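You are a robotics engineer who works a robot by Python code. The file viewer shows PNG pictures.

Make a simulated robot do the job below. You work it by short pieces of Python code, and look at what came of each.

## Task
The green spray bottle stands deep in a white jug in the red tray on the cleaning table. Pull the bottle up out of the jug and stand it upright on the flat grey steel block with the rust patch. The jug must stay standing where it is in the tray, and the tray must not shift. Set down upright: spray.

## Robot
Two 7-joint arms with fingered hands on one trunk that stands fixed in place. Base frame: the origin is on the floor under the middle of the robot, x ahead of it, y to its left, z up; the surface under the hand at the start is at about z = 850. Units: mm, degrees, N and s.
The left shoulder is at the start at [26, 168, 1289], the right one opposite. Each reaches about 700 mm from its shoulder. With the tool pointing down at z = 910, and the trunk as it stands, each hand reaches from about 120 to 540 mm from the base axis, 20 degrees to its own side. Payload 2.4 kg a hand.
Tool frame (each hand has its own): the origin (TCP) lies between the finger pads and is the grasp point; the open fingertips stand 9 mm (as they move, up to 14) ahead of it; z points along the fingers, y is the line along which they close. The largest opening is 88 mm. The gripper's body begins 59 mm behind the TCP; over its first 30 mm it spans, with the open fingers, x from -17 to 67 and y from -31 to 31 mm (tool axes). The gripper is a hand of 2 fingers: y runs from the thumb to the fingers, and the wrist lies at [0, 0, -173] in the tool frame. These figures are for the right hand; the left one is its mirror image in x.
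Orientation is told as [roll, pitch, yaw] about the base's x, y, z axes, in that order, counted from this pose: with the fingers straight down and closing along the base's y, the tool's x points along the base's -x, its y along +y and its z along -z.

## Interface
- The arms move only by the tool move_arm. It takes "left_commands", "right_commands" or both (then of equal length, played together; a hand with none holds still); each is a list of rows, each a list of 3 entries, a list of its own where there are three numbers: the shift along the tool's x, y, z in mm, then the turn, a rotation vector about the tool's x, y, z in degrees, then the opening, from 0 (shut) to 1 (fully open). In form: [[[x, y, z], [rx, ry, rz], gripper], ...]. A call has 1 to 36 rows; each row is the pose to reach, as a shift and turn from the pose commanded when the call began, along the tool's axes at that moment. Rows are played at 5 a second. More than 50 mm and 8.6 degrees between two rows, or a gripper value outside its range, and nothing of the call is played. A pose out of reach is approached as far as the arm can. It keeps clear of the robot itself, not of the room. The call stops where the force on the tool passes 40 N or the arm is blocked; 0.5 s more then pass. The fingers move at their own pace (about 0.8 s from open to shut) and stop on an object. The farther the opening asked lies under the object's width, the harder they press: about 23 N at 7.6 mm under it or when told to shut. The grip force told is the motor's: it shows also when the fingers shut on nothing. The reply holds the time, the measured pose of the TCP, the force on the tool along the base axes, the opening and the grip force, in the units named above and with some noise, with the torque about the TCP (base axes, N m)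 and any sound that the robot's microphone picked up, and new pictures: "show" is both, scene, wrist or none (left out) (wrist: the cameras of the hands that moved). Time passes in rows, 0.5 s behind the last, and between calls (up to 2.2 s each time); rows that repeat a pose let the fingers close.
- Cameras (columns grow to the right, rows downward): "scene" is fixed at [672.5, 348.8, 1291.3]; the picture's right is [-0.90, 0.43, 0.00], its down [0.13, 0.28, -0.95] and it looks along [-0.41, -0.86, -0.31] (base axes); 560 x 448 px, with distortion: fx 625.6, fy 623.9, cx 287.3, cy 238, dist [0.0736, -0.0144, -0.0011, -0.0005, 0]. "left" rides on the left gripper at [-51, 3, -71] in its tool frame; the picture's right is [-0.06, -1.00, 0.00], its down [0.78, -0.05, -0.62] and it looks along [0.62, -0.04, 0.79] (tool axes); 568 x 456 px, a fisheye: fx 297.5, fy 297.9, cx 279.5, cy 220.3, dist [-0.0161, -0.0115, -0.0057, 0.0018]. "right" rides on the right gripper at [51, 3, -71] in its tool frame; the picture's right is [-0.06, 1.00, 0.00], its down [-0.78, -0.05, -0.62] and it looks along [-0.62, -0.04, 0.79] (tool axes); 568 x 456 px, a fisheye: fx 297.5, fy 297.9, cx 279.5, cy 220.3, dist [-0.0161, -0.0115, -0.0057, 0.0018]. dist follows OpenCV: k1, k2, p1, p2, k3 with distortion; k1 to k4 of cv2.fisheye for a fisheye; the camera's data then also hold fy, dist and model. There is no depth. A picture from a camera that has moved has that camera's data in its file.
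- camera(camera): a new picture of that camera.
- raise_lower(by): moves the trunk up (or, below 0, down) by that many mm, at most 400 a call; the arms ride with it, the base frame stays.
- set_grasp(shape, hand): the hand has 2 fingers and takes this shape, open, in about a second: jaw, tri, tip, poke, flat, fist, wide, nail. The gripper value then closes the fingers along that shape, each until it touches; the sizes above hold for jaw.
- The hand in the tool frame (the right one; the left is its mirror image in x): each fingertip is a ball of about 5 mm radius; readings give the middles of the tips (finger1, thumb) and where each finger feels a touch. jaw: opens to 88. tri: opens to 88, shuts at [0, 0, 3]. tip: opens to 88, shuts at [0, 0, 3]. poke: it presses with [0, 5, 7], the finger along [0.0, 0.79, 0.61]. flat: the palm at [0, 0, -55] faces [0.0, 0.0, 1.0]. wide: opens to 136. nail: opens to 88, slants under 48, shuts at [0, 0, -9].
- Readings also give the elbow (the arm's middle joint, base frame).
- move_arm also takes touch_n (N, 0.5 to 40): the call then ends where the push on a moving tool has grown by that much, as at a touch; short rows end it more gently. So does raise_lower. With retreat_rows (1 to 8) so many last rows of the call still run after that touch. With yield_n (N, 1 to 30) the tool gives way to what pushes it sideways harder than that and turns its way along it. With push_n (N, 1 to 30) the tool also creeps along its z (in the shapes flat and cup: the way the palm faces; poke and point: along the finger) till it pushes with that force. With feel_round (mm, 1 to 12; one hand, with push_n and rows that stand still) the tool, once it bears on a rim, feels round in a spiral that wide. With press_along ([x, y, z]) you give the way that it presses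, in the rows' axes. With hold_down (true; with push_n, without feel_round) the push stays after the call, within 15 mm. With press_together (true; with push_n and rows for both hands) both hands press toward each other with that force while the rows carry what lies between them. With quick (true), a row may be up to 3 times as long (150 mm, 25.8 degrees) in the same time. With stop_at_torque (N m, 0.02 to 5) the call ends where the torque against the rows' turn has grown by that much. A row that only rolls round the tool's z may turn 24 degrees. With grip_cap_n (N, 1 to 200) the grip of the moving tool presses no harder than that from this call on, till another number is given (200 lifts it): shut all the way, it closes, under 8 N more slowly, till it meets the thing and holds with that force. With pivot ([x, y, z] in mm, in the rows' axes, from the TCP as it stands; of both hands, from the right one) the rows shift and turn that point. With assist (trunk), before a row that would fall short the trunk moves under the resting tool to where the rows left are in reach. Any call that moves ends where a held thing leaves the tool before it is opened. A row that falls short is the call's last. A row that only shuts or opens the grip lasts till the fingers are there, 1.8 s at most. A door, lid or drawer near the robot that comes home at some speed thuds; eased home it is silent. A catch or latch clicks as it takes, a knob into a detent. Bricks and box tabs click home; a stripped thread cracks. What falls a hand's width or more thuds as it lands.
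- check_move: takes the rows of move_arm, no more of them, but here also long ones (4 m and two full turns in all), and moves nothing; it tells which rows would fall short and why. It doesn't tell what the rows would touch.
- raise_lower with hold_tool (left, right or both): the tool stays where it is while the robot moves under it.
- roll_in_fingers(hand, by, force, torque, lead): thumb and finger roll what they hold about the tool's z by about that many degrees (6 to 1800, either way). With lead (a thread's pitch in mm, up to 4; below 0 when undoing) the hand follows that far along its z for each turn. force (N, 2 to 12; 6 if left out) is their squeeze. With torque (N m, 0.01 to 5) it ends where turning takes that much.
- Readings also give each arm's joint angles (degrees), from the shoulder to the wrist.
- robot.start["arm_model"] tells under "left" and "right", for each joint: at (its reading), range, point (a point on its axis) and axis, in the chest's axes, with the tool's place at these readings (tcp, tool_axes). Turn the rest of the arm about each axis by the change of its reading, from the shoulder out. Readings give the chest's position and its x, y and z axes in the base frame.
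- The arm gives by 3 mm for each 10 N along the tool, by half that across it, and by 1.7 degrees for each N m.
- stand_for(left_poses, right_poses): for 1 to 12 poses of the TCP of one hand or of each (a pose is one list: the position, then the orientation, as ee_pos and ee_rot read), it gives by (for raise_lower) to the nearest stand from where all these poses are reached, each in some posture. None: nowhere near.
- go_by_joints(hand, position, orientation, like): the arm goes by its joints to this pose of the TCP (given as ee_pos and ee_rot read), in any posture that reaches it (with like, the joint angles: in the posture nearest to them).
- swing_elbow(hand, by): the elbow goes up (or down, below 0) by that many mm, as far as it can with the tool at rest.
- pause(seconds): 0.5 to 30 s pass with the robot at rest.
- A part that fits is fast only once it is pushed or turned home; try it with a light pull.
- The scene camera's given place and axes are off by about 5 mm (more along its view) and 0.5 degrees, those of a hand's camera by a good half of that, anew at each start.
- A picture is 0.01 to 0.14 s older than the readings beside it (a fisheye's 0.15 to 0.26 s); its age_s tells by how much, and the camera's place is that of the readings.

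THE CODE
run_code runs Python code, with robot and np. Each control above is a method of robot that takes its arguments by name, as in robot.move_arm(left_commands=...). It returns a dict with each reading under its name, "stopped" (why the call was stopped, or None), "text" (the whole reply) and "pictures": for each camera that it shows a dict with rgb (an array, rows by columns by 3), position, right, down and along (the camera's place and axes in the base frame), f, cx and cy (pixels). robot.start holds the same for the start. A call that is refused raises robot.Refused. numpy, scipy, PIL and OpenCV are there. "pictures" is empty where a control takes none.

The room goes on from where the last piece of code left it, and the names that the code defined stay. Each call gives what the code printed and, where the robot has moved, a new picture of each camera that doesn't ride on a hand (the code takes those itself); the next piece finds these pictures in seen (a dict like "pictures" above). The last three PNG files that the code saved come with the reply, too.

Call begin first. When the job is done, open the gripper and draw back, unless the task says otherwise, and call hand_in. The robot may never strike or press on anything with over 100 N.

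Request:
begin()

```text
The code runs in /workdir/runs/start0.
t: 0.0
left_ee_pos: [357.3, -26.1, 1137.8]
left_ee_rot: [0.0, 0.1, 0.0]
left_wrist_force: [-0.8, 0.1, 0.2]
left_moment: [-0.01, 0.02, 0.01]
left_finger_gap: 87.9
left_gripper_force: 0.0
left_shape: jaw
left_fingertips: [[-0.1, 49.0, 3.2], [0.0, -50.5, 3.0]]
left_joint angles: [78.7, 13.8, -70.2, 98.9, -100.4, 108.0, -8.8]
left_elbow: [289.3, 207.3, 1239.5]
right_ee_pos: [286.3, -326.3, 1218.9]
right_ee_rot: [0.0, 0.2, 0.1]
right_wrist_force: [0.2, 0.1, 0.0]
right_moment: [0.0, 0.03, -0.03]
right_finger_gap: 88.1
right_gripper_force: 0.0
right_shape: jaw
right_fingertips: [[-0.3, 49.1, 4.6], [-0.3, -50.2, 2.8]]
right_joint angles: [64.4, 82.0, -36.8, 117.4, -80.7, 115.0, 125.7]
right_elbow: [86.2, -433.6, 1282.8]
trunk travel left (down, up): [-518.0, 332.0]
chest position: [10.9, -1.9, 1289.6]
chest axes: [[0.9996, 0.0, -0.0284], [0.0, 1.0, 0.0016], [0.0284, -0.0016, 0.9996]]
at 0 s; pictures: scene
```

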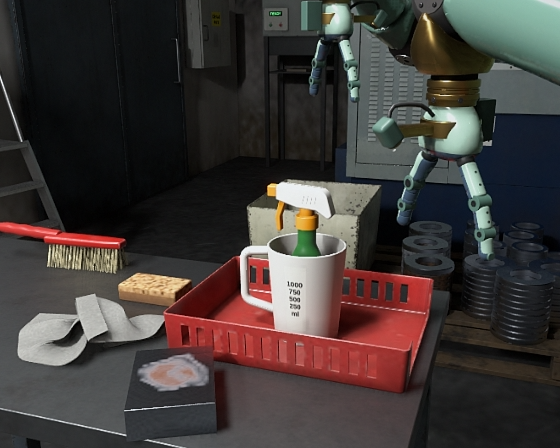

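```python
from PIL import Image
import cv2, json
print(robot.start.keys())
print(robot.start['arm_model'])
P={}
for c in ['scene','left','right']:
    r=robot.camera(camera=c)
    p=r['pictures'][c]
    P[c]=p
    print(c,{k:v for k,v in p.items() if k!='rgb'})
    im=Image.fromarray(p['rgb'])
    im.resize((im.width*2,im.height*2),Image.LANCZOS).save(f'{c}0.png')
```

```text
dict_keys(['stopped', 'text', 't', 'left_ee_pos', 'left_ee_rot', 'left_wrist_force', 'left_moment', 'left_finger_gap', 'left_gripper_force', 'left_shape', 'left_fingertips', 'left_joint angles', 'left_elbow', 'right_ee_pos', 'right_ee_rot', 'right_wrist_force', 'right_moment', 'right_finger_gap', 'right_gripper_force', 'right_shape', 'right_fingertips', 'right_joint angles', 'right_elbow', 'trunk travel left (down, up)', 'chest position', 'chest axes', 'pictures', 'arm_model'])
{'left': {'at': [78.67, 13.78, -70.25, 98.86, -100.36, 107.99, -8.75], 'range': [[-66.0, 170.0], [-23.0, 147.0], [-147.0, 147.0], [2.0, 144.0], [-164.0, 164.0], [-115.0, 115.0], [-172.0, 172.0]], 'point': [[16.2, 105.7, 0.2], [16.2, 169.8, 0.1], [93.5, 189.1, -15.2], [281.7, 209.1, -42.9], [319.6, 136.6, -21.7], [342.5, -22.8, 31.8], [344.2, -22.9, -23.1]], 'axis': [[0.0, -1.0, 0.0016], [0.1936, 0.0015, 0.9811], [-0.9528, -0.2379, 0.1884], [-0.1033, -0.3297, -0.9384], [-0.1352, 0.9394, -0.3151], [0.9879, 0.1521, 0.0295], [-0.0302, 0.0022, 0.9995]], 'slides': [False, False, False, False, False, False, False], 'tcp': [347.8, -23.2, -141.2], 'tool_axes': [[-0.9995, 0.0, -0.0302], [0.0001, 1.0, -0.0022], [0.0302, -0.0022, -0.9995]]}, 'right': {'at': [64.39, 81.98, -36.76, 117.39, -80.73, 114.99, 125.71], 'range': [[-66.0, 170.0], [-23.0, 147.0], [-147.0, 147.0], [2.0, 144.0], [-164.0, 164.0], [-115.0, 115.0], [-172.0, 172.0]], 'point':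 [[16.2, -101.7, 0.5], [16.2, -165.8, 0.6], [26.4, -246.2, -4.2], [74.4, -431.3, -2.3], [146.4, -412.0, 37.5], [269.0, -322.0, 112.7], [270.7, -322.1, 57.8]], 'axis': [[0.0, -1.0, 0.0016], [-0.4296, -0.0014, -0.903], [0.126, -0.9903, -0.0584], [-0.4592, -0.1105, 0.8814], [0.7228, 0.5304, 0.443], [-0.5837, 0.8117, -0.0197], [0.0301, -0.0026, -0.9995]], 'slides': [False, False, False, False, False, False, False], 'tcp': [274.2, -322.4, -60.3], 'tool_axes': [[-0.9995, -0.0003, -0.0301], [-0.0003, 1.0, -0.0026], [0.0301, -0.0026, -0.9995]]}}
scene {'position': array([ 672.5,  348.8, 1291.3]), 'right': array([-0.9011,  0.4337,  0.    ]), 'down': array([ 0.1347,  0.2799, -0.9505]), 'along': array([-0.4122, -0.8565, -0.3106]), 'f': 625.6, 'cx': 287.3, 'cy': 238.0, 'fy': 623.9, 'dist': array([ 0.0736, -0.0144, -0.0011, -0.0005,  0.    ]), 'model': 'radial', 'age_s': 0.053}
left {'position': array([ 407.9,  -24.6, 1208.2]), 'right': array([ 0.061 , -0.9982, -0.0011]), 'down': array([-0.783 , -0.0485,  0.6201]), 'along': array([-0.619 , -0.0369, -0.7846]), 'f': 297.5, 'cx': 279.5, 'cy': 220.3, 'fy': 297.9, 'dist': array([-0.0161, -0.0115, -0.0057,  0.0018]), 'model': 'fisheye', 'age_s': 0.178}
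right {'position': array([ 235. , -324.5, 1290.5]), 'right': array([ 6.160e-02,  9.981e-01, -4.000e-04]), 'down': array([ 0.7842, -0.0481,  0.6186]), 'along': array([ 0.6174, -0.0384, -0.7857]), 'f': 297.5, 'cx': 279.5, 'cy': 220.3, 'fy': 297.9, 'dist': array([-0.0161, -0.0115, -0.0057,  0.0018]), 'model': 'fisheye', 'age_s': 0.224}
at 0 s; pictures: scene0.png, left0.png, right0.png
```

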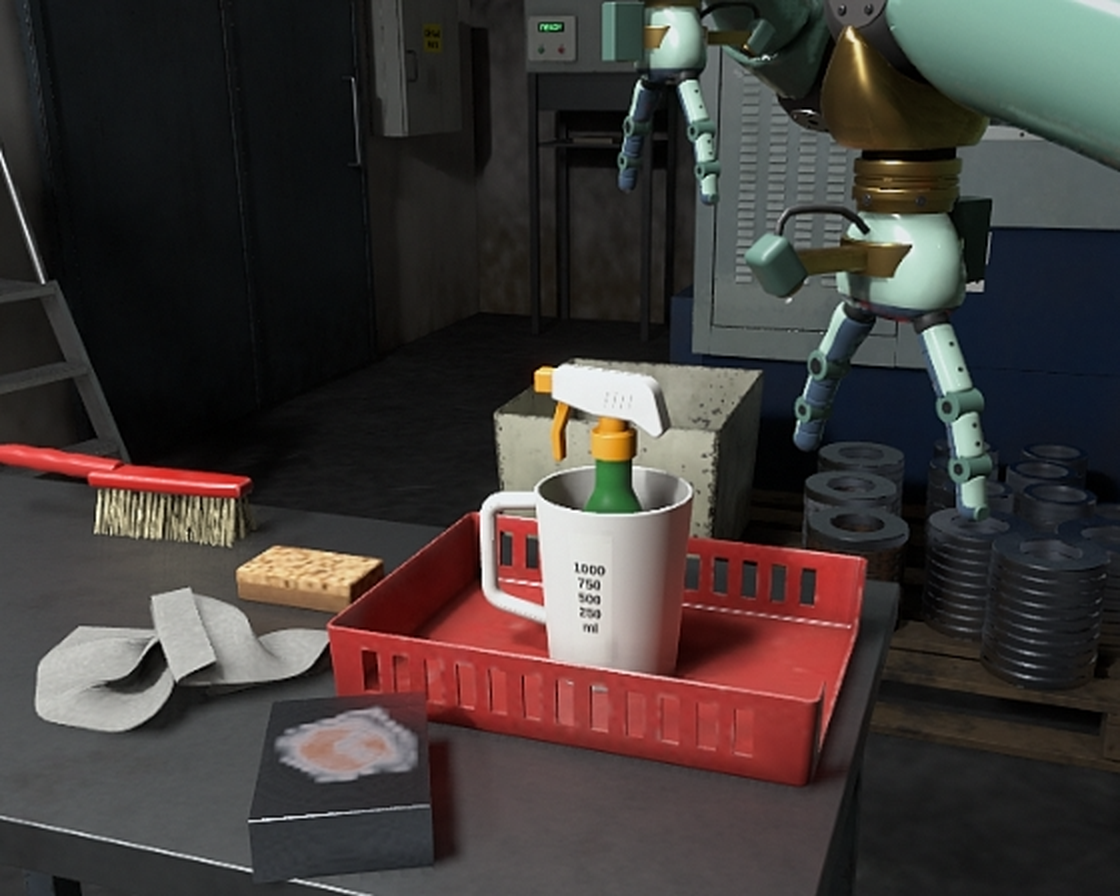

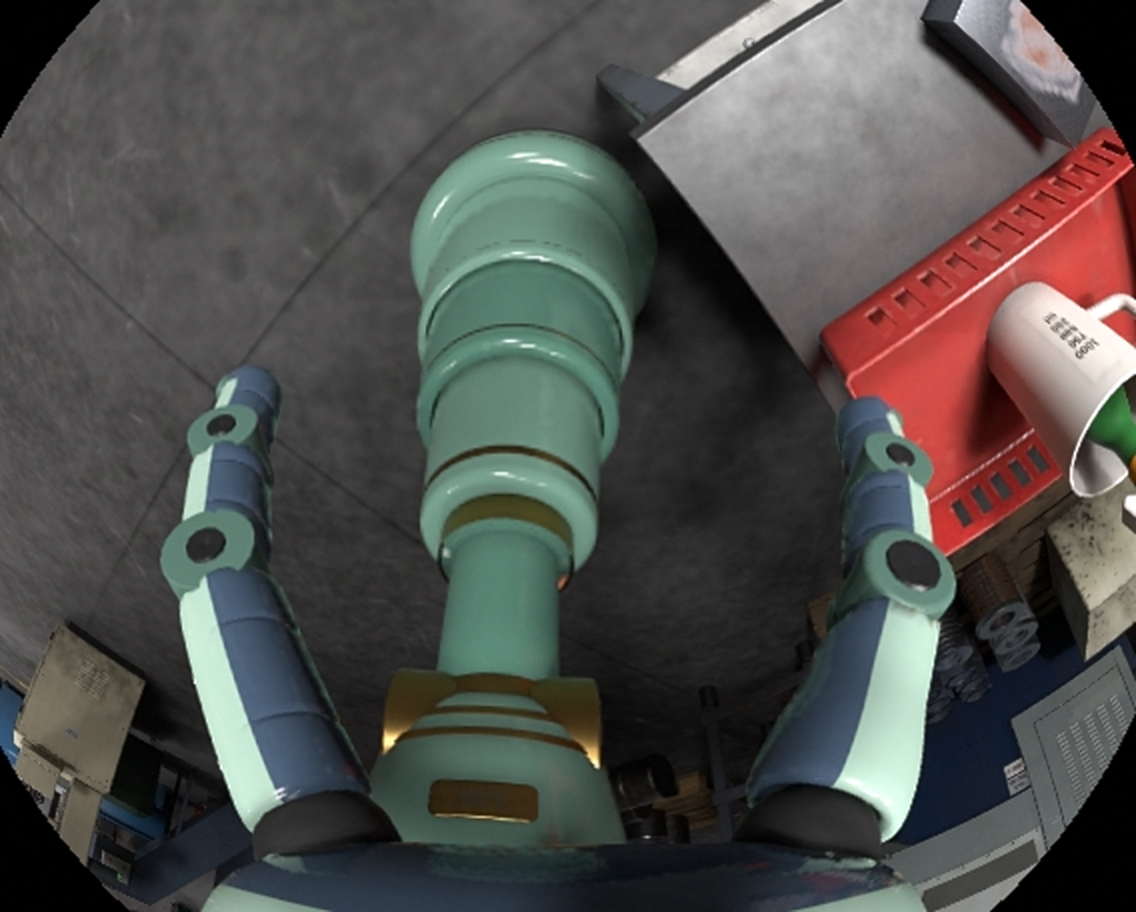

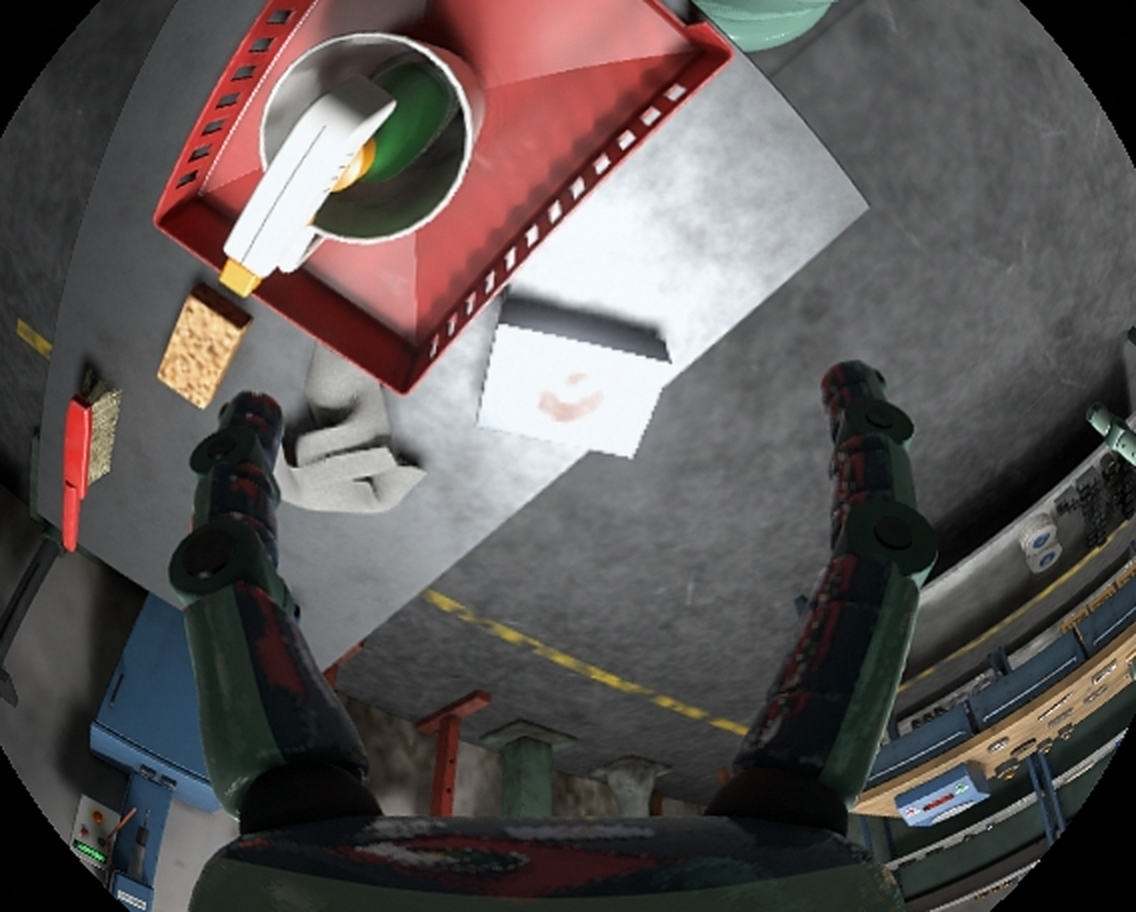

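```python
from scipy.spatial.transform import Rotation as Rot
def ray(p,u,v):
    K=np.array([[p['f'],0,p['cx']],[0,p['fy'],p['cy']],[0,0,1.]])
    pt=np.array([[[u,v]]],dtype=np.float64)
    if p['model']=='fisheye':
        x=(u-p['cx'])/p['f']; y=(v-p['cy'])/p['fy']
        td=np.hypot(x,y); k=p['dist']; th=td
        for _ in range(30):
            f=th*(1+k[0]*th**2+k[1]*th**4+k[2]*th**6+k[3]*th**8)-td
            df=1+3*k[0]*th**2+5*k[1]*th**4+7*k[2]*th**6+9*k[3]*th**8
            th-=f/df
        s=np.sin(th)/max(td,1e-9)
        c=np.array([x*s,y*s,np.cos(th)])
    else:
        q=cv2.undistortPoints(pt,K,np.array(p['dist']))[0,0]
        c=np.array([q[0],q[1],1.])
    d=c[0]*p['right']+c[1]*p['down']+c[2]*p['along']
    return np.array(p['position'],float),d/np.linalg.norm(d)
def proj(p,X):
    X=np.atleast_2d(X).astype(float)
    d=X-p['position']
    c=np.stack([d@p['right'],d@p['down'],d@p['along']],1)
    k=p['dist']
    if p['model']=='fisheye':
        r=np.hypot(c[:,0],c[:,1]); th=np.arctan2(r,c[:,2])
        td=th*(1+k[0]*th**2+k[1]*th**4+k[2]*th**6+k[3]*th**8)
        x=c[:,0]/np.maximum(r,1e-9)*td; y=c[:,1]/np.maximum(r,1e-9)*td
    else:
        a=c[:,0]/c[:,2]; b=c[:,1]/c[:,2]; r2=a*a+b*b
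        rad=1+k[0]*r2+k[1]*r2**2+k[4]*r2**3
        x=a*rad+2*k[2]*a*b+k[3]*(r2+2*a*a); y=b*rad+k[2]*(r2+2*b*b)+2*k[3]*a*b
    return np.stack([x*p['f']+p['cx'],y*p['fy']+p['cy']],1)
def tri(obs):
    A=np.zeros((3,3));b=np.zeros(3);R=[]
    for p,u,v in obs:
        o,d=ray(p,u,v);M=np.eye(3)-np.outer(d,d);A+=M;b+=M@o;R.append((o,M))
    X=np.linalg.solve(A,b)
    return X.round(1),[round(float(np.linalg.norm(M@(X-o))),1) for o,M in R]
def onz(p,u,v,z):
    o,d=ray(p,u,v);return (o+d*(z-o[2])/d[2]).round(1)
def crop(p,box,s,name,grid=True):
    im=Image.fromarray(p['rgb']).crop(box)
    im=im.resize((im.width*s,im.height*s),Image.BICUBIC)
    if grid:
        from PIL import ImageDraw
        dr=ImageDraw.Draw(im)
        for u in range((box[0]+19)//20*20,box[2],20):
            x=(u-box[0]+.5)*s; dr.line([(x,0),(x,8)],fill=(0,255,255)); dr.text((x+2,8),str(u),fill=(0,255,255))
        for v in range((box[1]+19)//20*20,box[3],20):
            y=(v-box[1]+.5)*s; dr.line([(0,y),(8,y)],fill=(0,255,255)); dr.text((10,y-5),str(v),fill=(0,255,255))
    im.save(name)
S,L,R_=P['scene'],P['left'],P['right']
h=lambda a:(a-0.5)/2
def T2(*o): return tri([(p,h(u),h(v)) for p,u,v in o])
print('nozzle',T2((S,538,378),(R_,236,284)))
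print('block c1',T2((S,274,702),(R_,478,427)))
print('block c2',T2((S,427,693),(R_,497,323)))
print('block c3',T2((S,430,805),(R_,671,363)))
print('block c4',T2((S,249,822),(R_,633,456)))
print('tray corner',T2((S,330,625),(R_,407,392)))
print('tray corner',T2((S,473,514),(R_,155,220)))
print('tray corner',T2((S,818,700),(R_,733,52),(L,822,338)))
print('table corner',T2((R_,869,207),(L,637,137)))
crop(S,(220,160,380,360),5,'a.png')
crop(R_,(90,0,270,170),6,'b.png')
```

```text
nozzle (array([ 309.8, -467.8, 1075.6]), [0.2, 0.2])
block c1 (array([ 529.2, -411.4,  890. ]), [1.1, 1.1])
block c2 (array([ 433.4, -383.4,  887.8]), [1.8, 1.8])
block c3 (array([ 476.7, -250.9,  889.1]), [0.7, 0.7])
block c4 (array([ 571.8, -280.4,  888.1]), [0.0, 0.0])
tray corner (array([ 476. , -458.3,  914.3]), [0.8, 0.8])
tray corner (array([ 299.8, -635.5,  913.6]), [0.2, 0.2])
tray corner (array([ 242. , -210.1,  905.3]), [14.7, 8.0, 18.6])
table corner (array([355.2, -74.4, 843.2]), [0.7, 0.7])
at 0 s; pictures: a.png, b.png
```

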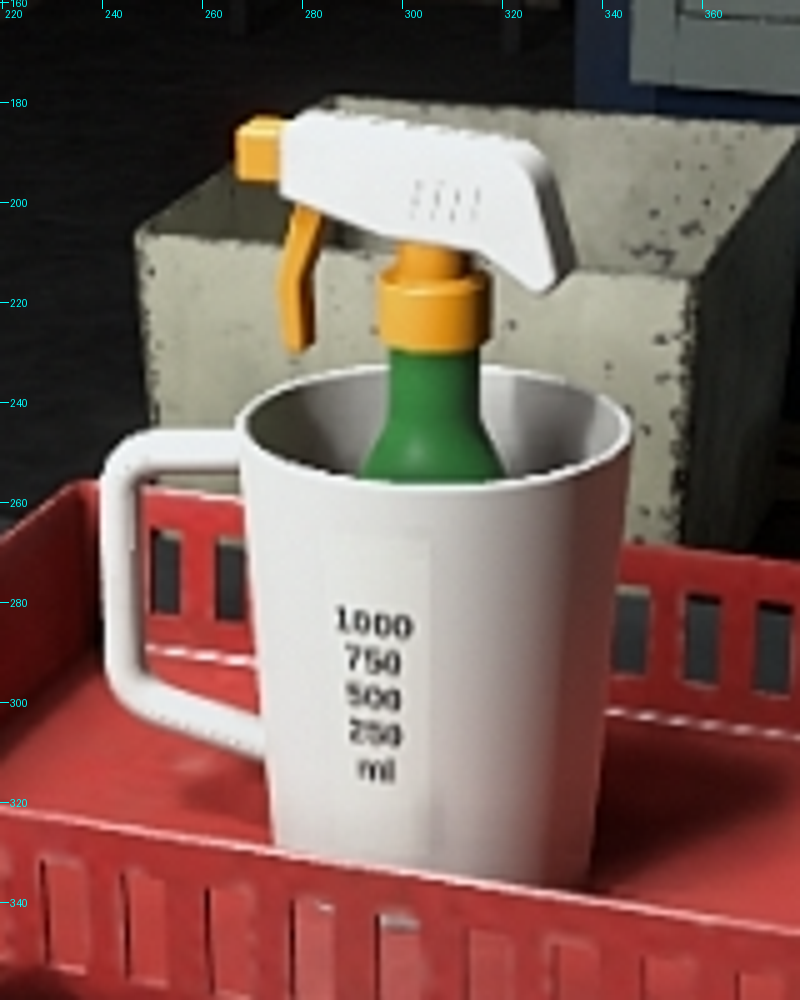

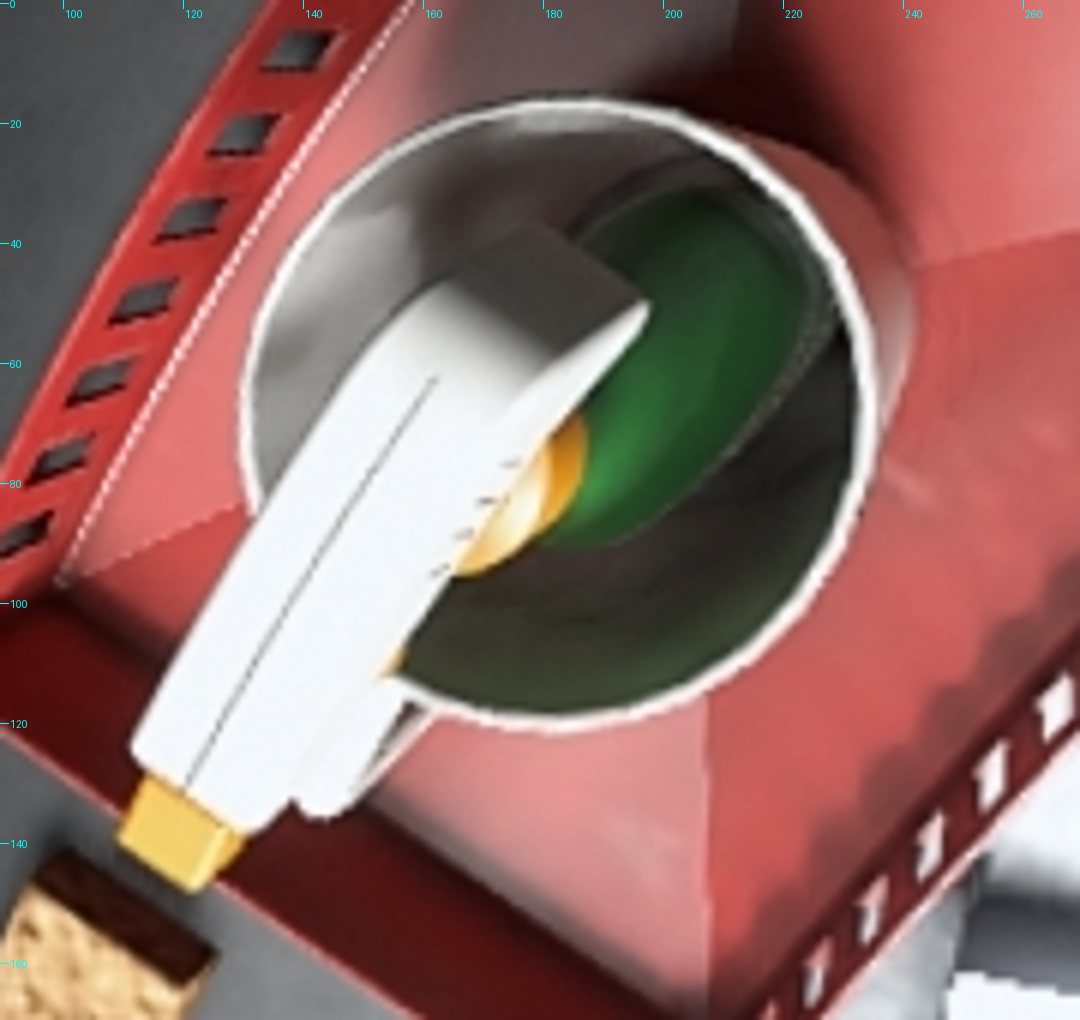

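```python
from scipy.optimize import least_squares
def c2p(box,s,x,y): return (box[0]+(x+.5)/s-.5, box[1]+(y+.5)/s-.5)
bS=(220,160,380,360);bR=(90,0,270,170)
rimS=[c2p(bS,5,*q) for q in [(238,420),(280,465),(350,481),(440,488),(520,483),(600,460),(632,420),(590,385),(520,369),(350,371),(280,388)]]
rimR=[c2p(bR,6,*q) for q in [(243,410),(280,270),(380,158),(560,105),(720,145),(825,255),(870,420),(830,570),(700,690),(560,724),(420,695)]]
def circ_res(x,sets):
    r=[]
    for p,pts in sets:
        for u,v in pts:
            o,d=ray(p,u,v);X=o+d*(x[2]-o[2])/d[2]
            r.append((np.hypot(*(X[:2]-x[:2]))-x[3])*abs(d[2])**.5)
    return r
f=least_squares(circ_res,[270,-425,995,55],args=([(S,rimS),(R_,rimR)],));print(f.x,np.round(f.fun,1))
print('back bottom corner',tri([(S,*c2p(bS,5,548,290)),(R_,*c2p(bR,6,648,305))]))
print('front top +side',tri([(S,*c2p(bS,5,283,122)),(R_,*c2p(bR,6,245,833))]))
print('nozzle top +side',tri([(S,*c2p(bS,5,237,123)),(R_,*c2p(bR,6,197,892))]))
for q in [(185,790),(437,378),(133,748),(245,833),(400,310),(520,400)]:
    print(q,onz(R_,*c2p(bR,6,*q),1085))
R0=np.diag([-1.,1,-1])
def rotm(rpy): return Rot.from_euler('xyz',rpy,degrees=True).as_matrix()@R0
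def rpy(M): return Rot.from_matrix(M@R0.T).as_euler('xyz',degrees=True)
print(robot.stand_for(right_poses=[[270,-425,1060,0,0,0],[270,-425,1220,0,0,0],[500,-330,1100,0,0,0]]))
```

```text
[ 269.18002426 -426.57518071  996.48282366   56.65539213] [ 0.1  0.8  0.1  0.4  0.8  0.8  1.6  2.4  1.5 -0.9 -0.6 -0.1  0.1 -0.
 -1.3 -1.1 -1.4 -0.3  0.7  0.2 -0.3 -0.4]
back bottom corner (array([ 250. , -392.1, 1043.7]), [0.1, 0.1])
front top +side (array([ 306. , -448.4, 1086. ]), [0.5, 0.5])
nozzle top +side (array([ 314.6, -460.7, 1083.7]), [1.0, 1.0])
(185, 790) [ 298.2 -456.2 1085. ]
(437, 378) [ 251.4 -407.7 1085. ]
(133, 748) [ 290.7 -462.6 1085. ]
(245, 833) [ 305.9 -448.6 1085. ]
(400, 310) [ 241.9 -411.  1085. ]
(520, 400) [ 256.2 -397.8 1085. ]
{'stopped': None, 'text': 'by: None', 'by': None, 'pictures': {}}
at 0 s; pictures: scene
```

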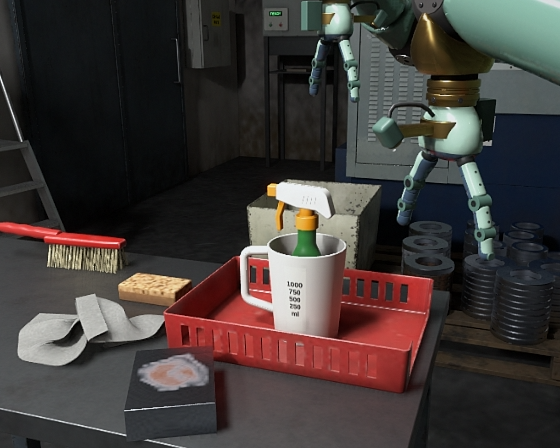

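```python
last=robot.start
def pose(hand,r=None):
    r=r or last
    return np.array(r[hand+'_ee_pos'],float),rotm(r[hand+'_ee_rot'])
def rows_to(p0,M0,way,g,step=25,astep=5):
    rows=[];pa,Ma=p0,M0
    for pb,Mb in way:
        pb=np.array(pb,float)
        rv=Rot.from_matrix(Ma.T@Mb).as_rotvec()
        n=max(1,int(np.ceil(max(np.linalg.norm(pb-pa)/step,np.degrees(np.linalg.norm(rv))/astep))))
        for i in range(1,n+1):
            p=pa+(pb-pa)*i/n;M=Ma@Rot.from_rotvec(rv*i/n).as_matrix()
            rows.append([(M0.T@(p-p0)).tolist(),np.degrees(Rot.from_matrix(M0.T@M).as_rotvec()).tolist(),g])
        pa,Ma=pb,Mb
    return rows
def ori(yaw,tilt): return rotm([0,-tilt,yaw])
print(ori(-46,30)[:,2])
for tilt in [0,15,30,45,60]:
    ps=[[268,-425,1068,0,-tilt,-46],[268,-425,1240,0,-tilt,-46],[503,-331,1240,0,-tilt,-19],[503,-331,1100,0,-tilt,-19]]
    print(tilt,robot.stand_for(right_poses=ps)['text'],[robot.stand_for(right_poses=[q])['by'] for q in ps])
p0,M0=pose('right')
for tilt in [0,15,30,45]:
    rows=rows_to(p0,M0,[([268,-425,1200],ori(-46,tilt)),([268,-425,1068],ori(-46,tilt)),([268,-425,1240],ori(-46,tilt)),([503,-331,1240],ori(-19,tilt)),([503,-331,1100],ori(-19,tilt))],1,step=45,astep=8)
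    print(tilt,len(rows),robot.check_move(right_commands=rows)['text'])
```

```text
[ 0.34732919 -0.3596699  -0.8660254 ]
0 by: None [0.0, 0.0, None, None]
15 by: 0.0 [0.0, 0.0, 100.0, 0.0]
30 by: 0.0 [0.0, 0.0, 100.0, 0.0]
45 by: 0.0 [0.0, 0.0, 0.0, 0.0]
60 by: 100.0 [0.0, -100.0, 0.0, 0.0]
0 23 right hand would fall short: row 14, 19, 22, 23 (row 14: joint 6 at its end (1 is at the shoulder); short by 36.0 mm and 4.0 degrees; another posture of the arm reaches the last pose; with assist the robot looks for a place from which the rows are in reach)
right fingertips at the last pose, as now bent (base frame): [[518.0, -284.0, 1098.0], [486.0, -376.0, 1099.0]]
15 24 every row is in reach
right fingertips at the last pose, as now bent (base frame): [[519.0, -284.0, 1098.0], [487.0, -377.0, 1099.0]]
30 24 every row is in reach
right fingertips at the last pose, as now bent (base frame): [[520.0, -284.0, 1099.0], [487.0, -377.0, 1100.0]]
45 25 every row is in reach
right fingertips at the last pose, as now bent (base frame): [[520.0, -285.0, 1099.0], [488.0, -377.0, 1100.0]]
at 0 s; pictures: scene
```

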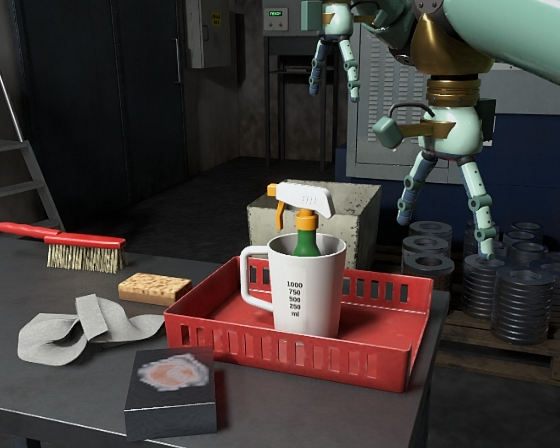

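```python
def brief(r,hand):
    print(hand,'stopped:',r['stopped'],'pos',r[hand+'_ee_pos'],'rot',r[hand+'_ee_rot'],'F',r[hand+'_wrist_force'],'M',r[hand+'_moment'],'gap',r[hand+'_finger_gap'],'grip',r[hand+'_gripper_force'],'q',r[hand+'_joint angles'],'elbow',r[hand+'_elbow'])
def go(hand,way,g,step=20,astep=5,hold=1,**kw):
    global last
    p0,M0=pose(hand)
    rows=rows_to(p0,M0,way,g,step,astep)
    rows+= [rows[-1]]*hold
    ck=robot.check_move(**{hand+'_commands':rows})['text']
    if 'every row is in reach' not in ck:
        print('NOT MOVED',ck);return None
    last=robot.move_arm(**{hand+'_commands':rows},**kw)
    brief(last,hand)
    return last
def snap(c,name=None,s=2):
    p=robot.camera(camera=c)['pictures'][c]
    if name:
        im=Image.fromarray(p['rgb']);im.resize((im.width*s,im.height*s),Image.LANCZOS).save(name)
    return p
go('right',[([275,-432,1190],ori(-46,30))],1,hold=2)
V1=snap('right','v1.png')
```

```text
right stopped: None pos [274.0, -430.4, 1191.1] rot [0.4, -30.1, -45.9] F [0.4, 0.1, 0.0] M [-0.01, -0.02, 0.02] gap 88.1 grip 0.1 q [58.3, 112.5, -52.9, 128.6, -105.1, 75.2, 160.1] elbow [-34.4, -425.5, 1347.8]
at 4 s; pictures: scene, v1.png
```

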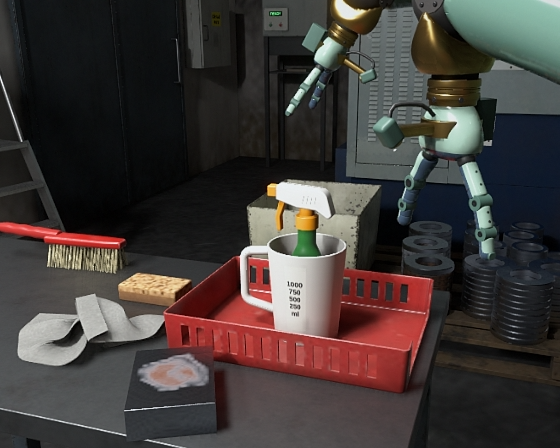

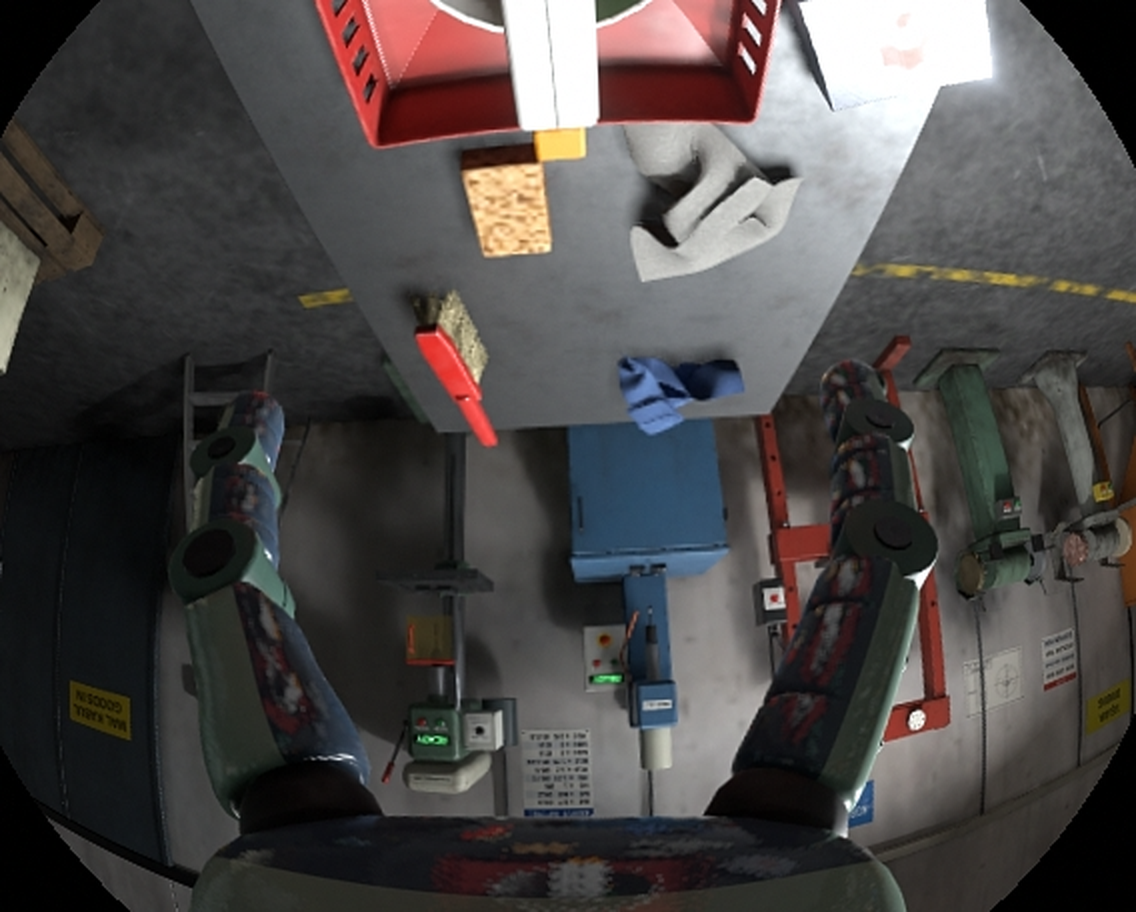

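```python
fw=np.array([np.cos(np.radians(-46)),np.sin(np.radians(-46)),0]);sd=np.array([-fw[1],fw[0],0])
B=np.array([268.,-425,0])
up=np.array([0,0,1.])
go('right',[(B+25*fw+45*sd+1135*up,ori(-40,0))],1,hold=3)
V2=snap('right','v2.png')
go('right',[(B+15*fw-45*sd+1135*up,ori(-40,0))],1,hold=3)
V3=snap('right','v3.png')
```

```text
right stopped: None pos [316.2, -413.0, 1134.8] rot [-0.1, 0.2, -40.3] F [-0.1, -0.2, 0.6] M [0.01, 0.0, 0.02] gap 88.1 grip 0.0 q [54.2, 86.8, -46.8, 100.0, -90.9, 96.3, 142.8] elbow [66.5, -435.4, 1285.1]
right stopped: None pos [246.8, -465.8, 1135.1] rot [0.0, -0.2, -39.9] F [-0.2, 0.3, -0.3] M [0.04, -0.04, 0.04] gap 88.1 grip 0.1 q [50.4, 106.5, -55.1, 102.8, -80.8, 82.5, 129.1] elbow [-6.5, -436.7, 1337.7]
at 7 s; pictures: scene, v2.png, v3.png
```

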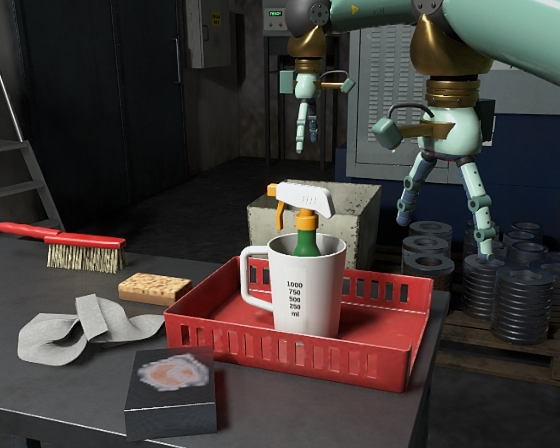

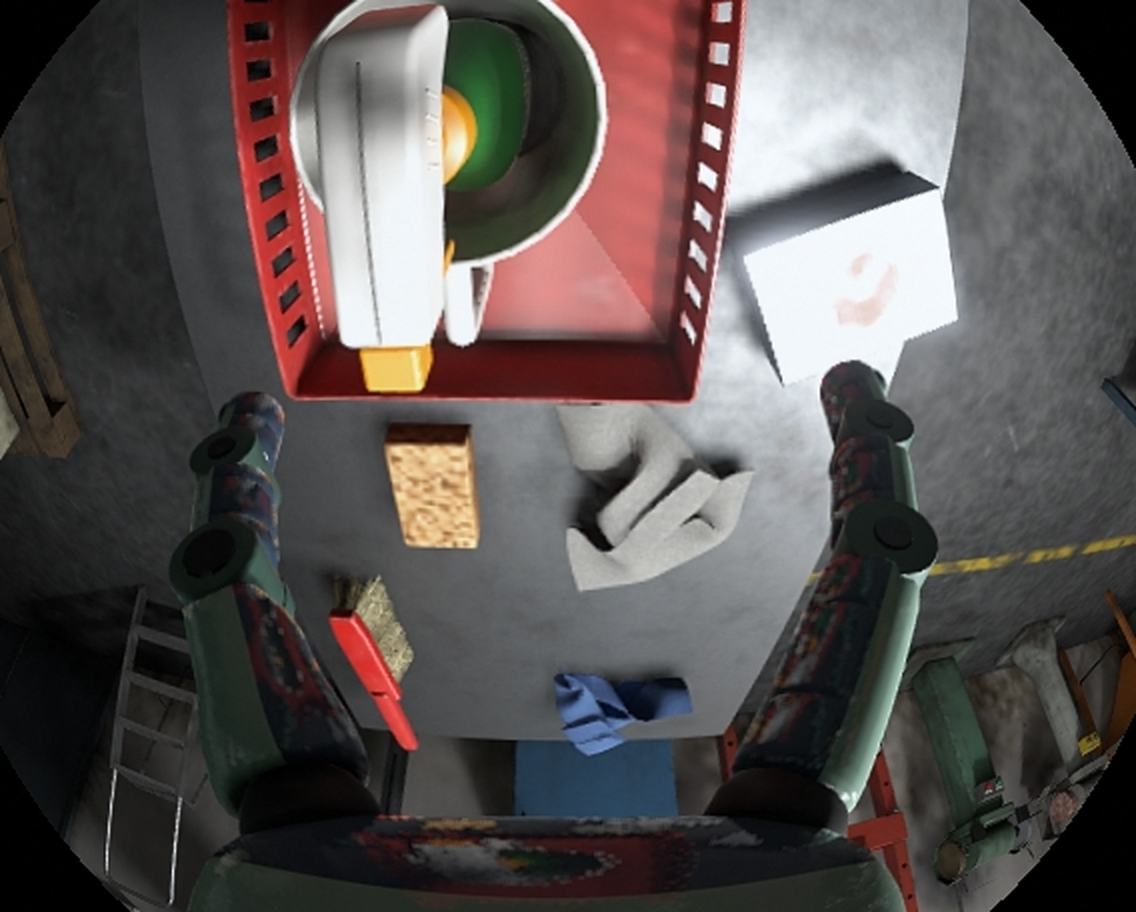

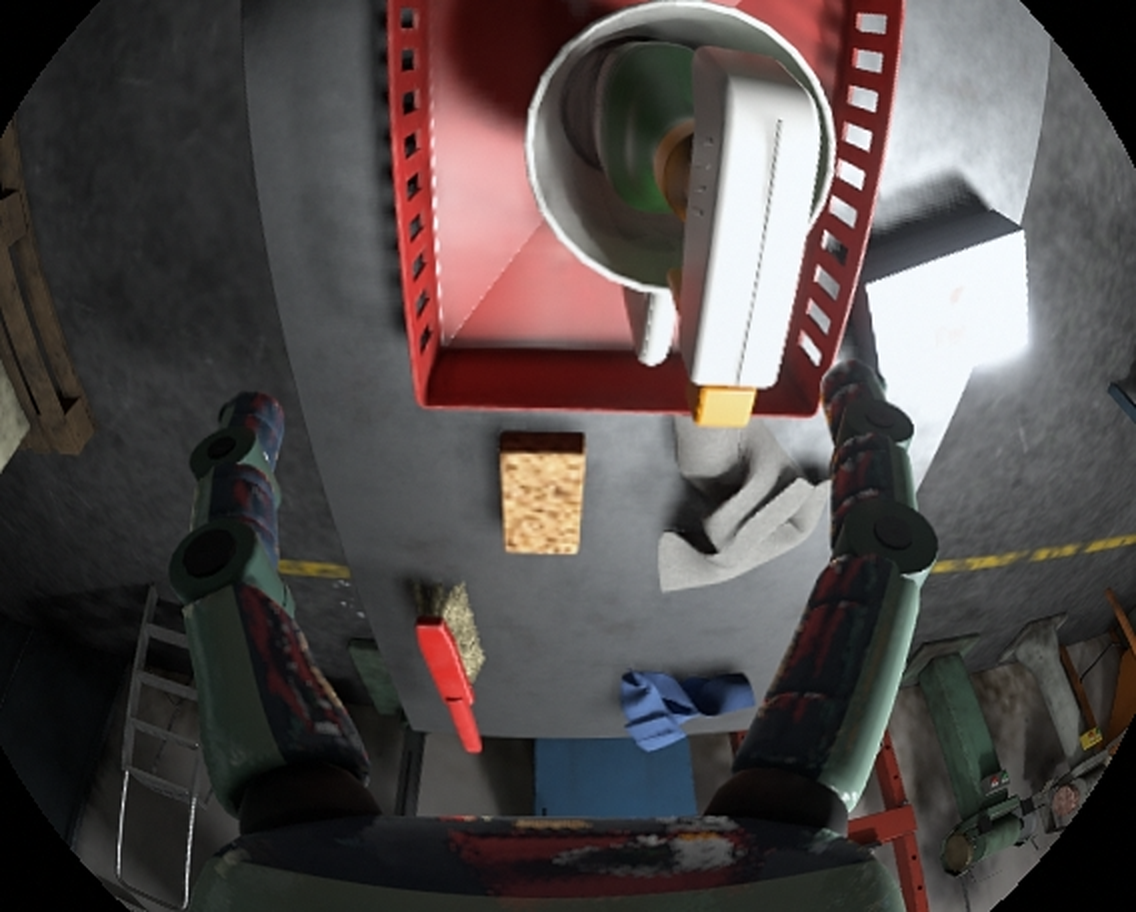

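```python
b2=(135,0,315,200);b3=(250,0,430,220)
def gam(p,g=0.6):
    q=dict(p);q['rgb']=(255*(p['rgb']/255.)**g).astype(np.uint8);return q
crop(gam(V2),b2,5,'a.png');crop(gam(V3),b3,5,'b.png')
crop(V2,b2,5,'c.png')
```

```text
at 7 s; pictures: a.png, b.png, c.png
```

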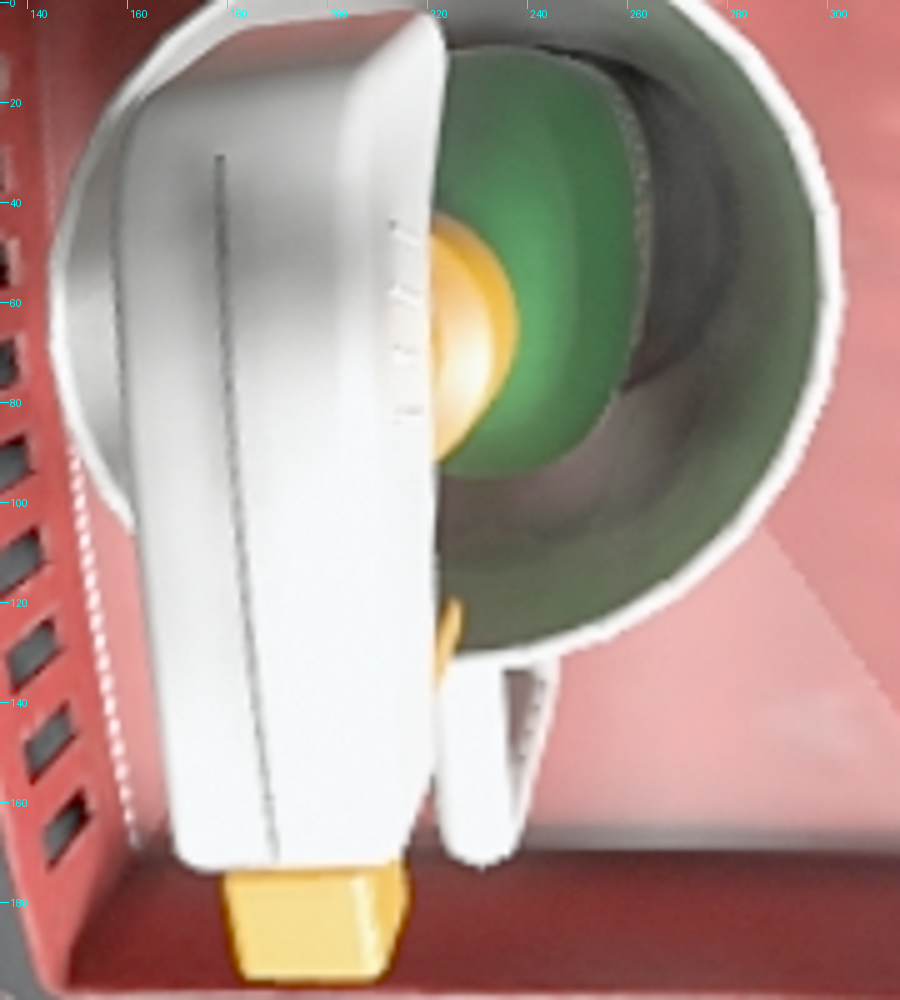

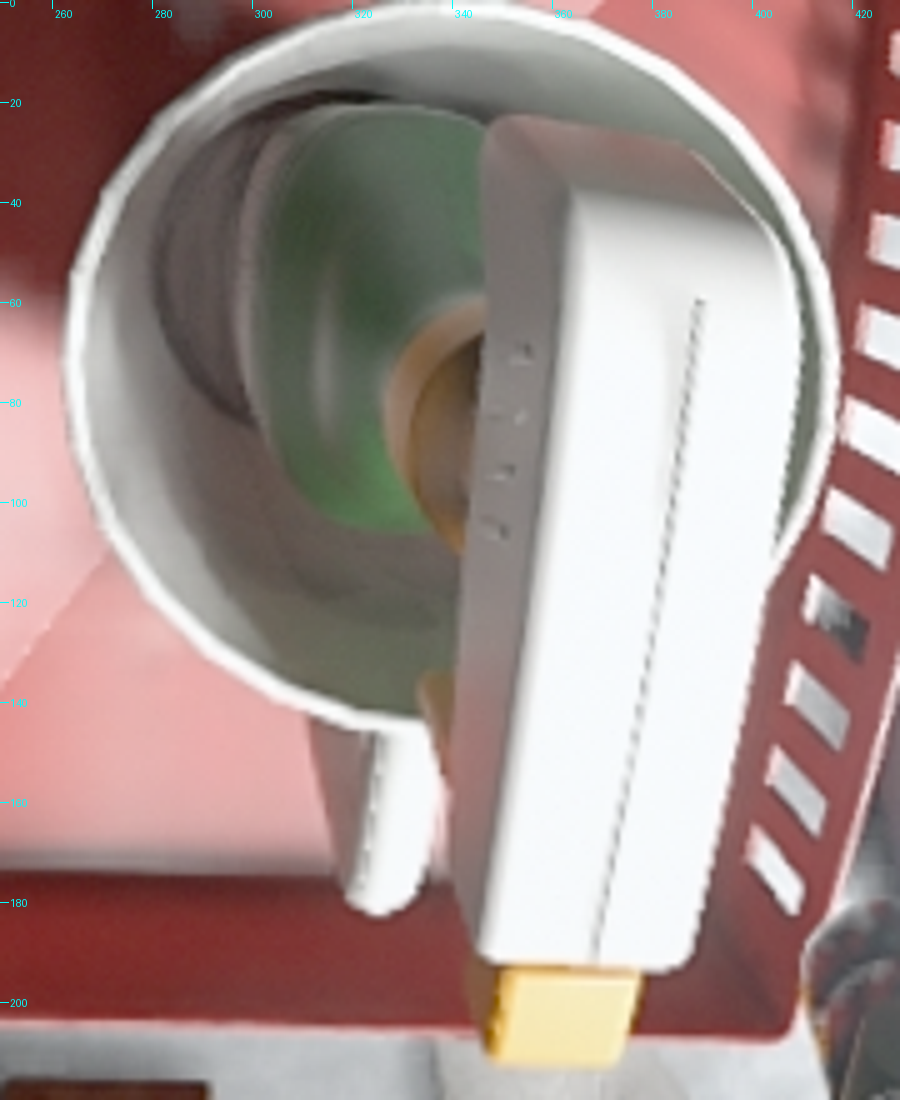

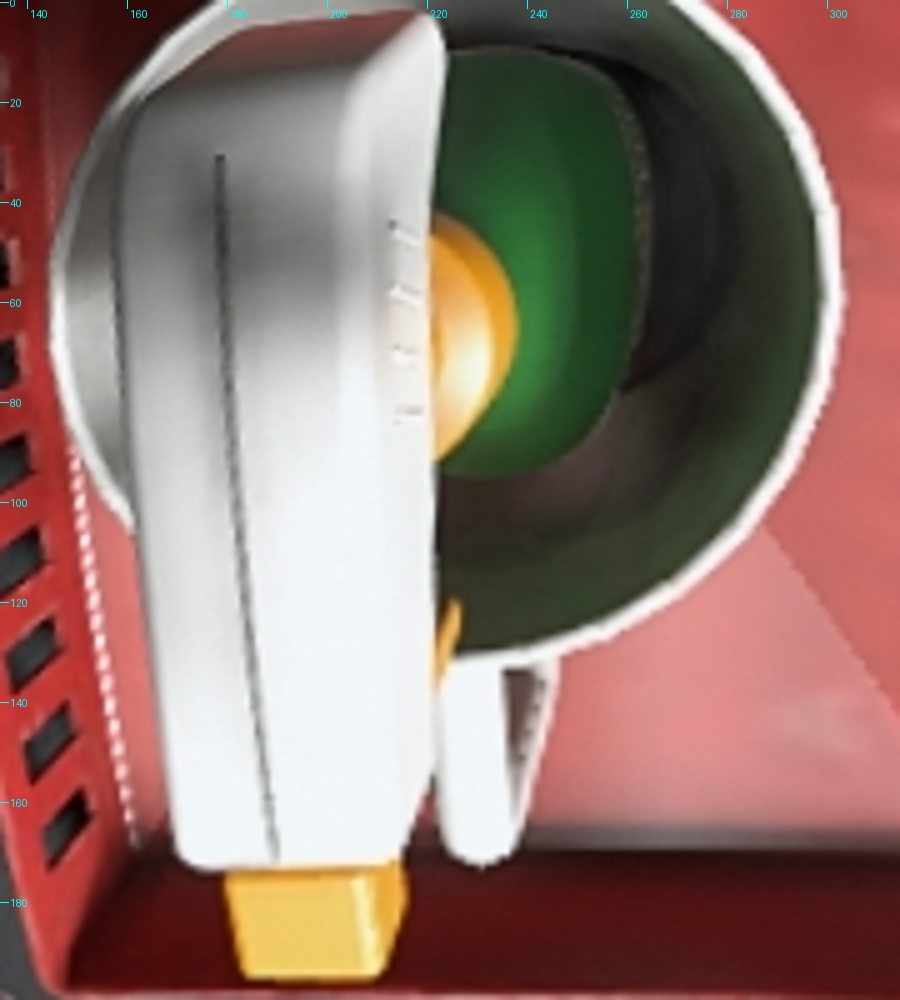

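```python
def loc(X): 
    d=np.array(X)-B;return np.round([d@fw,d@sd,X[2]],1)
def t23(a,b,extra=[]):
    X,e=tri([(V2,*c2p(b2,5,*a)),(V3,*c2p(b3,5,*b))]+extra);return X,loc(X),e
print('seam back',t23((220,156),(701,299),[(R_,*c2p(bR,6,437,378))]))
print('seam front',t23((275,860),(594,960),[(R_,*c2p(bR,6,185,790)),(V1,h(555),h(126))]))
print('nozzle L',t23((243,977),(497,1062)))
print('nozzle R',t23((378,979),(617,1064)))
print('handle',t23((482,862),(378,912)))
rim2=[c2p(b2,5,*q) for q in [(58,320),(85,170),(200,10),(700,10),(790,130),(832,300),(800,445),(700,570),(560,645),(450,660),(80,440)]]
rim3=[c2p(b3,5,*q) for q in [(70,360),(108,195),(240,60),(450,6),(650,62),(790,210),(830,370),(800,530),(400,722),(260,680),(125,545)]]
f=least_squares(circ_res,[270,-425,995,55],args=([(V2,rim2),(V3,rim3),(R_,rimR)],));print('rim',f.x,loc(f.x[:3]),np.round(f.fun,1))
J=f.x.copy()
col2=[c2p(b2,5,*q) for q in [(440,213),(480,237),(508,280),(517,325)]]
col3=[c2p(b3,5,*q) for q in [(480,295),(440,310),(402,345),(385,400)]]
for z in [1015,1020,1025]:
    f=least_squares(lambda x:circ_res([x[0],x[1],z,x[2]],[(V2,col2),(V3,col3)]),[268,-425,16]);print('collar',z,f.x,loc([*f.x[:2],z]),np.round(f.fun,1))
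# scene profile in the head's plane
def onplane(p,u,v,s):
    o,d=ray(p,u,v);t=(s-(o-B)@sd)/(d@sd);return loc(o+d*t)
for n,q,s in [('collar bl',(382,345),0),('collar br',(491,345),0),('collar tl',(379,272),0),('collar tr',(491,272),0),('neck l',(390,380),0),('neck r',(479,380),0),('head bottom',(435,240),11),('head top',(435,132),11),('trigger tip',(298,350),0),('tail',(548,290),11),('front bottom',(283,195),11),('dots',(445,200),11)]:
    print(n,onplane(S,*c2p(bS,5,*q),s))
for a,b,c in [((744,258),(867,286),(497,323)),((941,188),(1023,231),(671,363)),((957,319),(1028,345),(633,456))]:
    print('block',T2((V2,*a),(V3,*b),(R_,*c)))
```

```text
seam back (array([ 250.9, -408.4, 1082.9]), array([-2.3800e+01, -8.0000e-01,  1.0829e+03]), [0.5, 0.3, 0.7])
seam front (array([ 296.9, -454.9, 1085. ]), array([  41.6,    0. , 1085. ]), [0.6, 0.3, 1.5, 2.1])
nozzle L (array([ 302.7, -470.6, 1082.7]), array([  56.9,   -6.7, 1082.7]), [0.0, 0.0])
nozzle R (array([ 313.4, -461.2, 1081.4]), array([  57.6,    7.5, 1081.4]), [0.2, 0.2])
handle (array([ 340.4, -499. ,  974. ]), array([1.035e+02, 7.000e-01, 9.740e+02]), [0.3, 0.3])
rim [ 268.37980698 -426.13135698  997.51850783   55.85411353] [ 1.100e+00 -5.000e-01  9.975e+02] [-0.3 -0.   1.3  0.5 -0.5 -0.1  0.2 -0.3 -0.8 -1.5  0.2  0.5  1.2  0.6
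 -0.2 -0.3 -0.5 -0.7  0.4 -1.2 -0.2 -0.3  0.4  0.3 -0.  -1.4 -1.1 -1.1
  0.3  1.6  1.4  0.9  0.7]
collar 1015 [ 268.06733489 -425.91591491   15.24198606] [ 7.000e-01 -6.000e-01  1.015e+03] [ 0.2  0.  -0.2  0.1 -0.1 -0.1  0.   0.1]
collar 1020 [ 267.91648419 -425.94803103   16.05716272] [ 6.00e-01 -7.00e-01  1.02e+03] [ 0.   0.1 -0.1  0.  -0.1 -0.   0.2 -0.1]
collar 1025 [ 267.76502082 -425.99008343   16.89867545] [ 5.000e-01 -9.000e-01  1.025e+03] [-0.2  0.1  0.  -0.  -0.2  0.1  0.3 -0.2]
collar bl [  17.2    0.  1018.8]
collar br [ -16.3    0.  1022.4]
collar tl [  18.2    0.  1041. ]
collar tr [ -16.     0.  1044.4]
neck l [  14.6    0.  1008.2]
neck r [ -12.8    0.  1011.3]
head bottom [  -2.6   11.  1055.5]
head top [  -2.2   11.  1087.1]
trigger tip [  43.7    0.  1014.4]
tail [ -36.4   11.  1044. ]
front bottom [  43.9   11.  1064.6]
dots [  -5.4   11.  1067.6]
block (array([ 429.8, -382.4,  898.4]), [0.5, 0.3, 0.4])
block (array([ 475. , -251.5,  893.2]), [1.5, 1.1, 0.4])
block (array([ 564.7, -281.7,  896.5]), [0.8, 0.8, 0.4])
at 7 s; pictures: none, as the robot has not moved
```

```python
B=np.array([268.0,-425.7,0])
Mg=ori(-45.5,25)
G=B+1067*up-0.5*fw
p0,M0=pose('right')
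rows=rows_to(p0,M0,[(G-70*Mg[:,2],Mg),(G,Mg),(G+180*up,Mg),([500,-331,1247],ori(-19,25)),([500,-331,1095],ori(-19,25))],1,step=30,astep=8)
print(len(rows),robot.check_move(right_commands=rows)['text'])
go('right',[(G-70*Mg[:,2],Mg)],0.7,hold=2)
V4=snap('right','v4.png')
```

```text
28 every row is in reach
right fingertips at the last pose, as now bent (base frame): [[518.0, -287.0, 1091.0], [485.0, -380.0, 1092.0]]
right stopped: None pos [248.1, -405.3, 1132.3] rot [0.3, -25.2, -46.1] F [0.1, 0.6, 0.2] M [-0.02, -0.02, 0.01] gap 59.7 grip 0.1 q [52.3, 115.2, -61.1, 135.7, -109.9, 66.5, 168.6] elbow [-39.2, -422.2, 1357.4]
at 9 s; pictures: scene, v4.png
```

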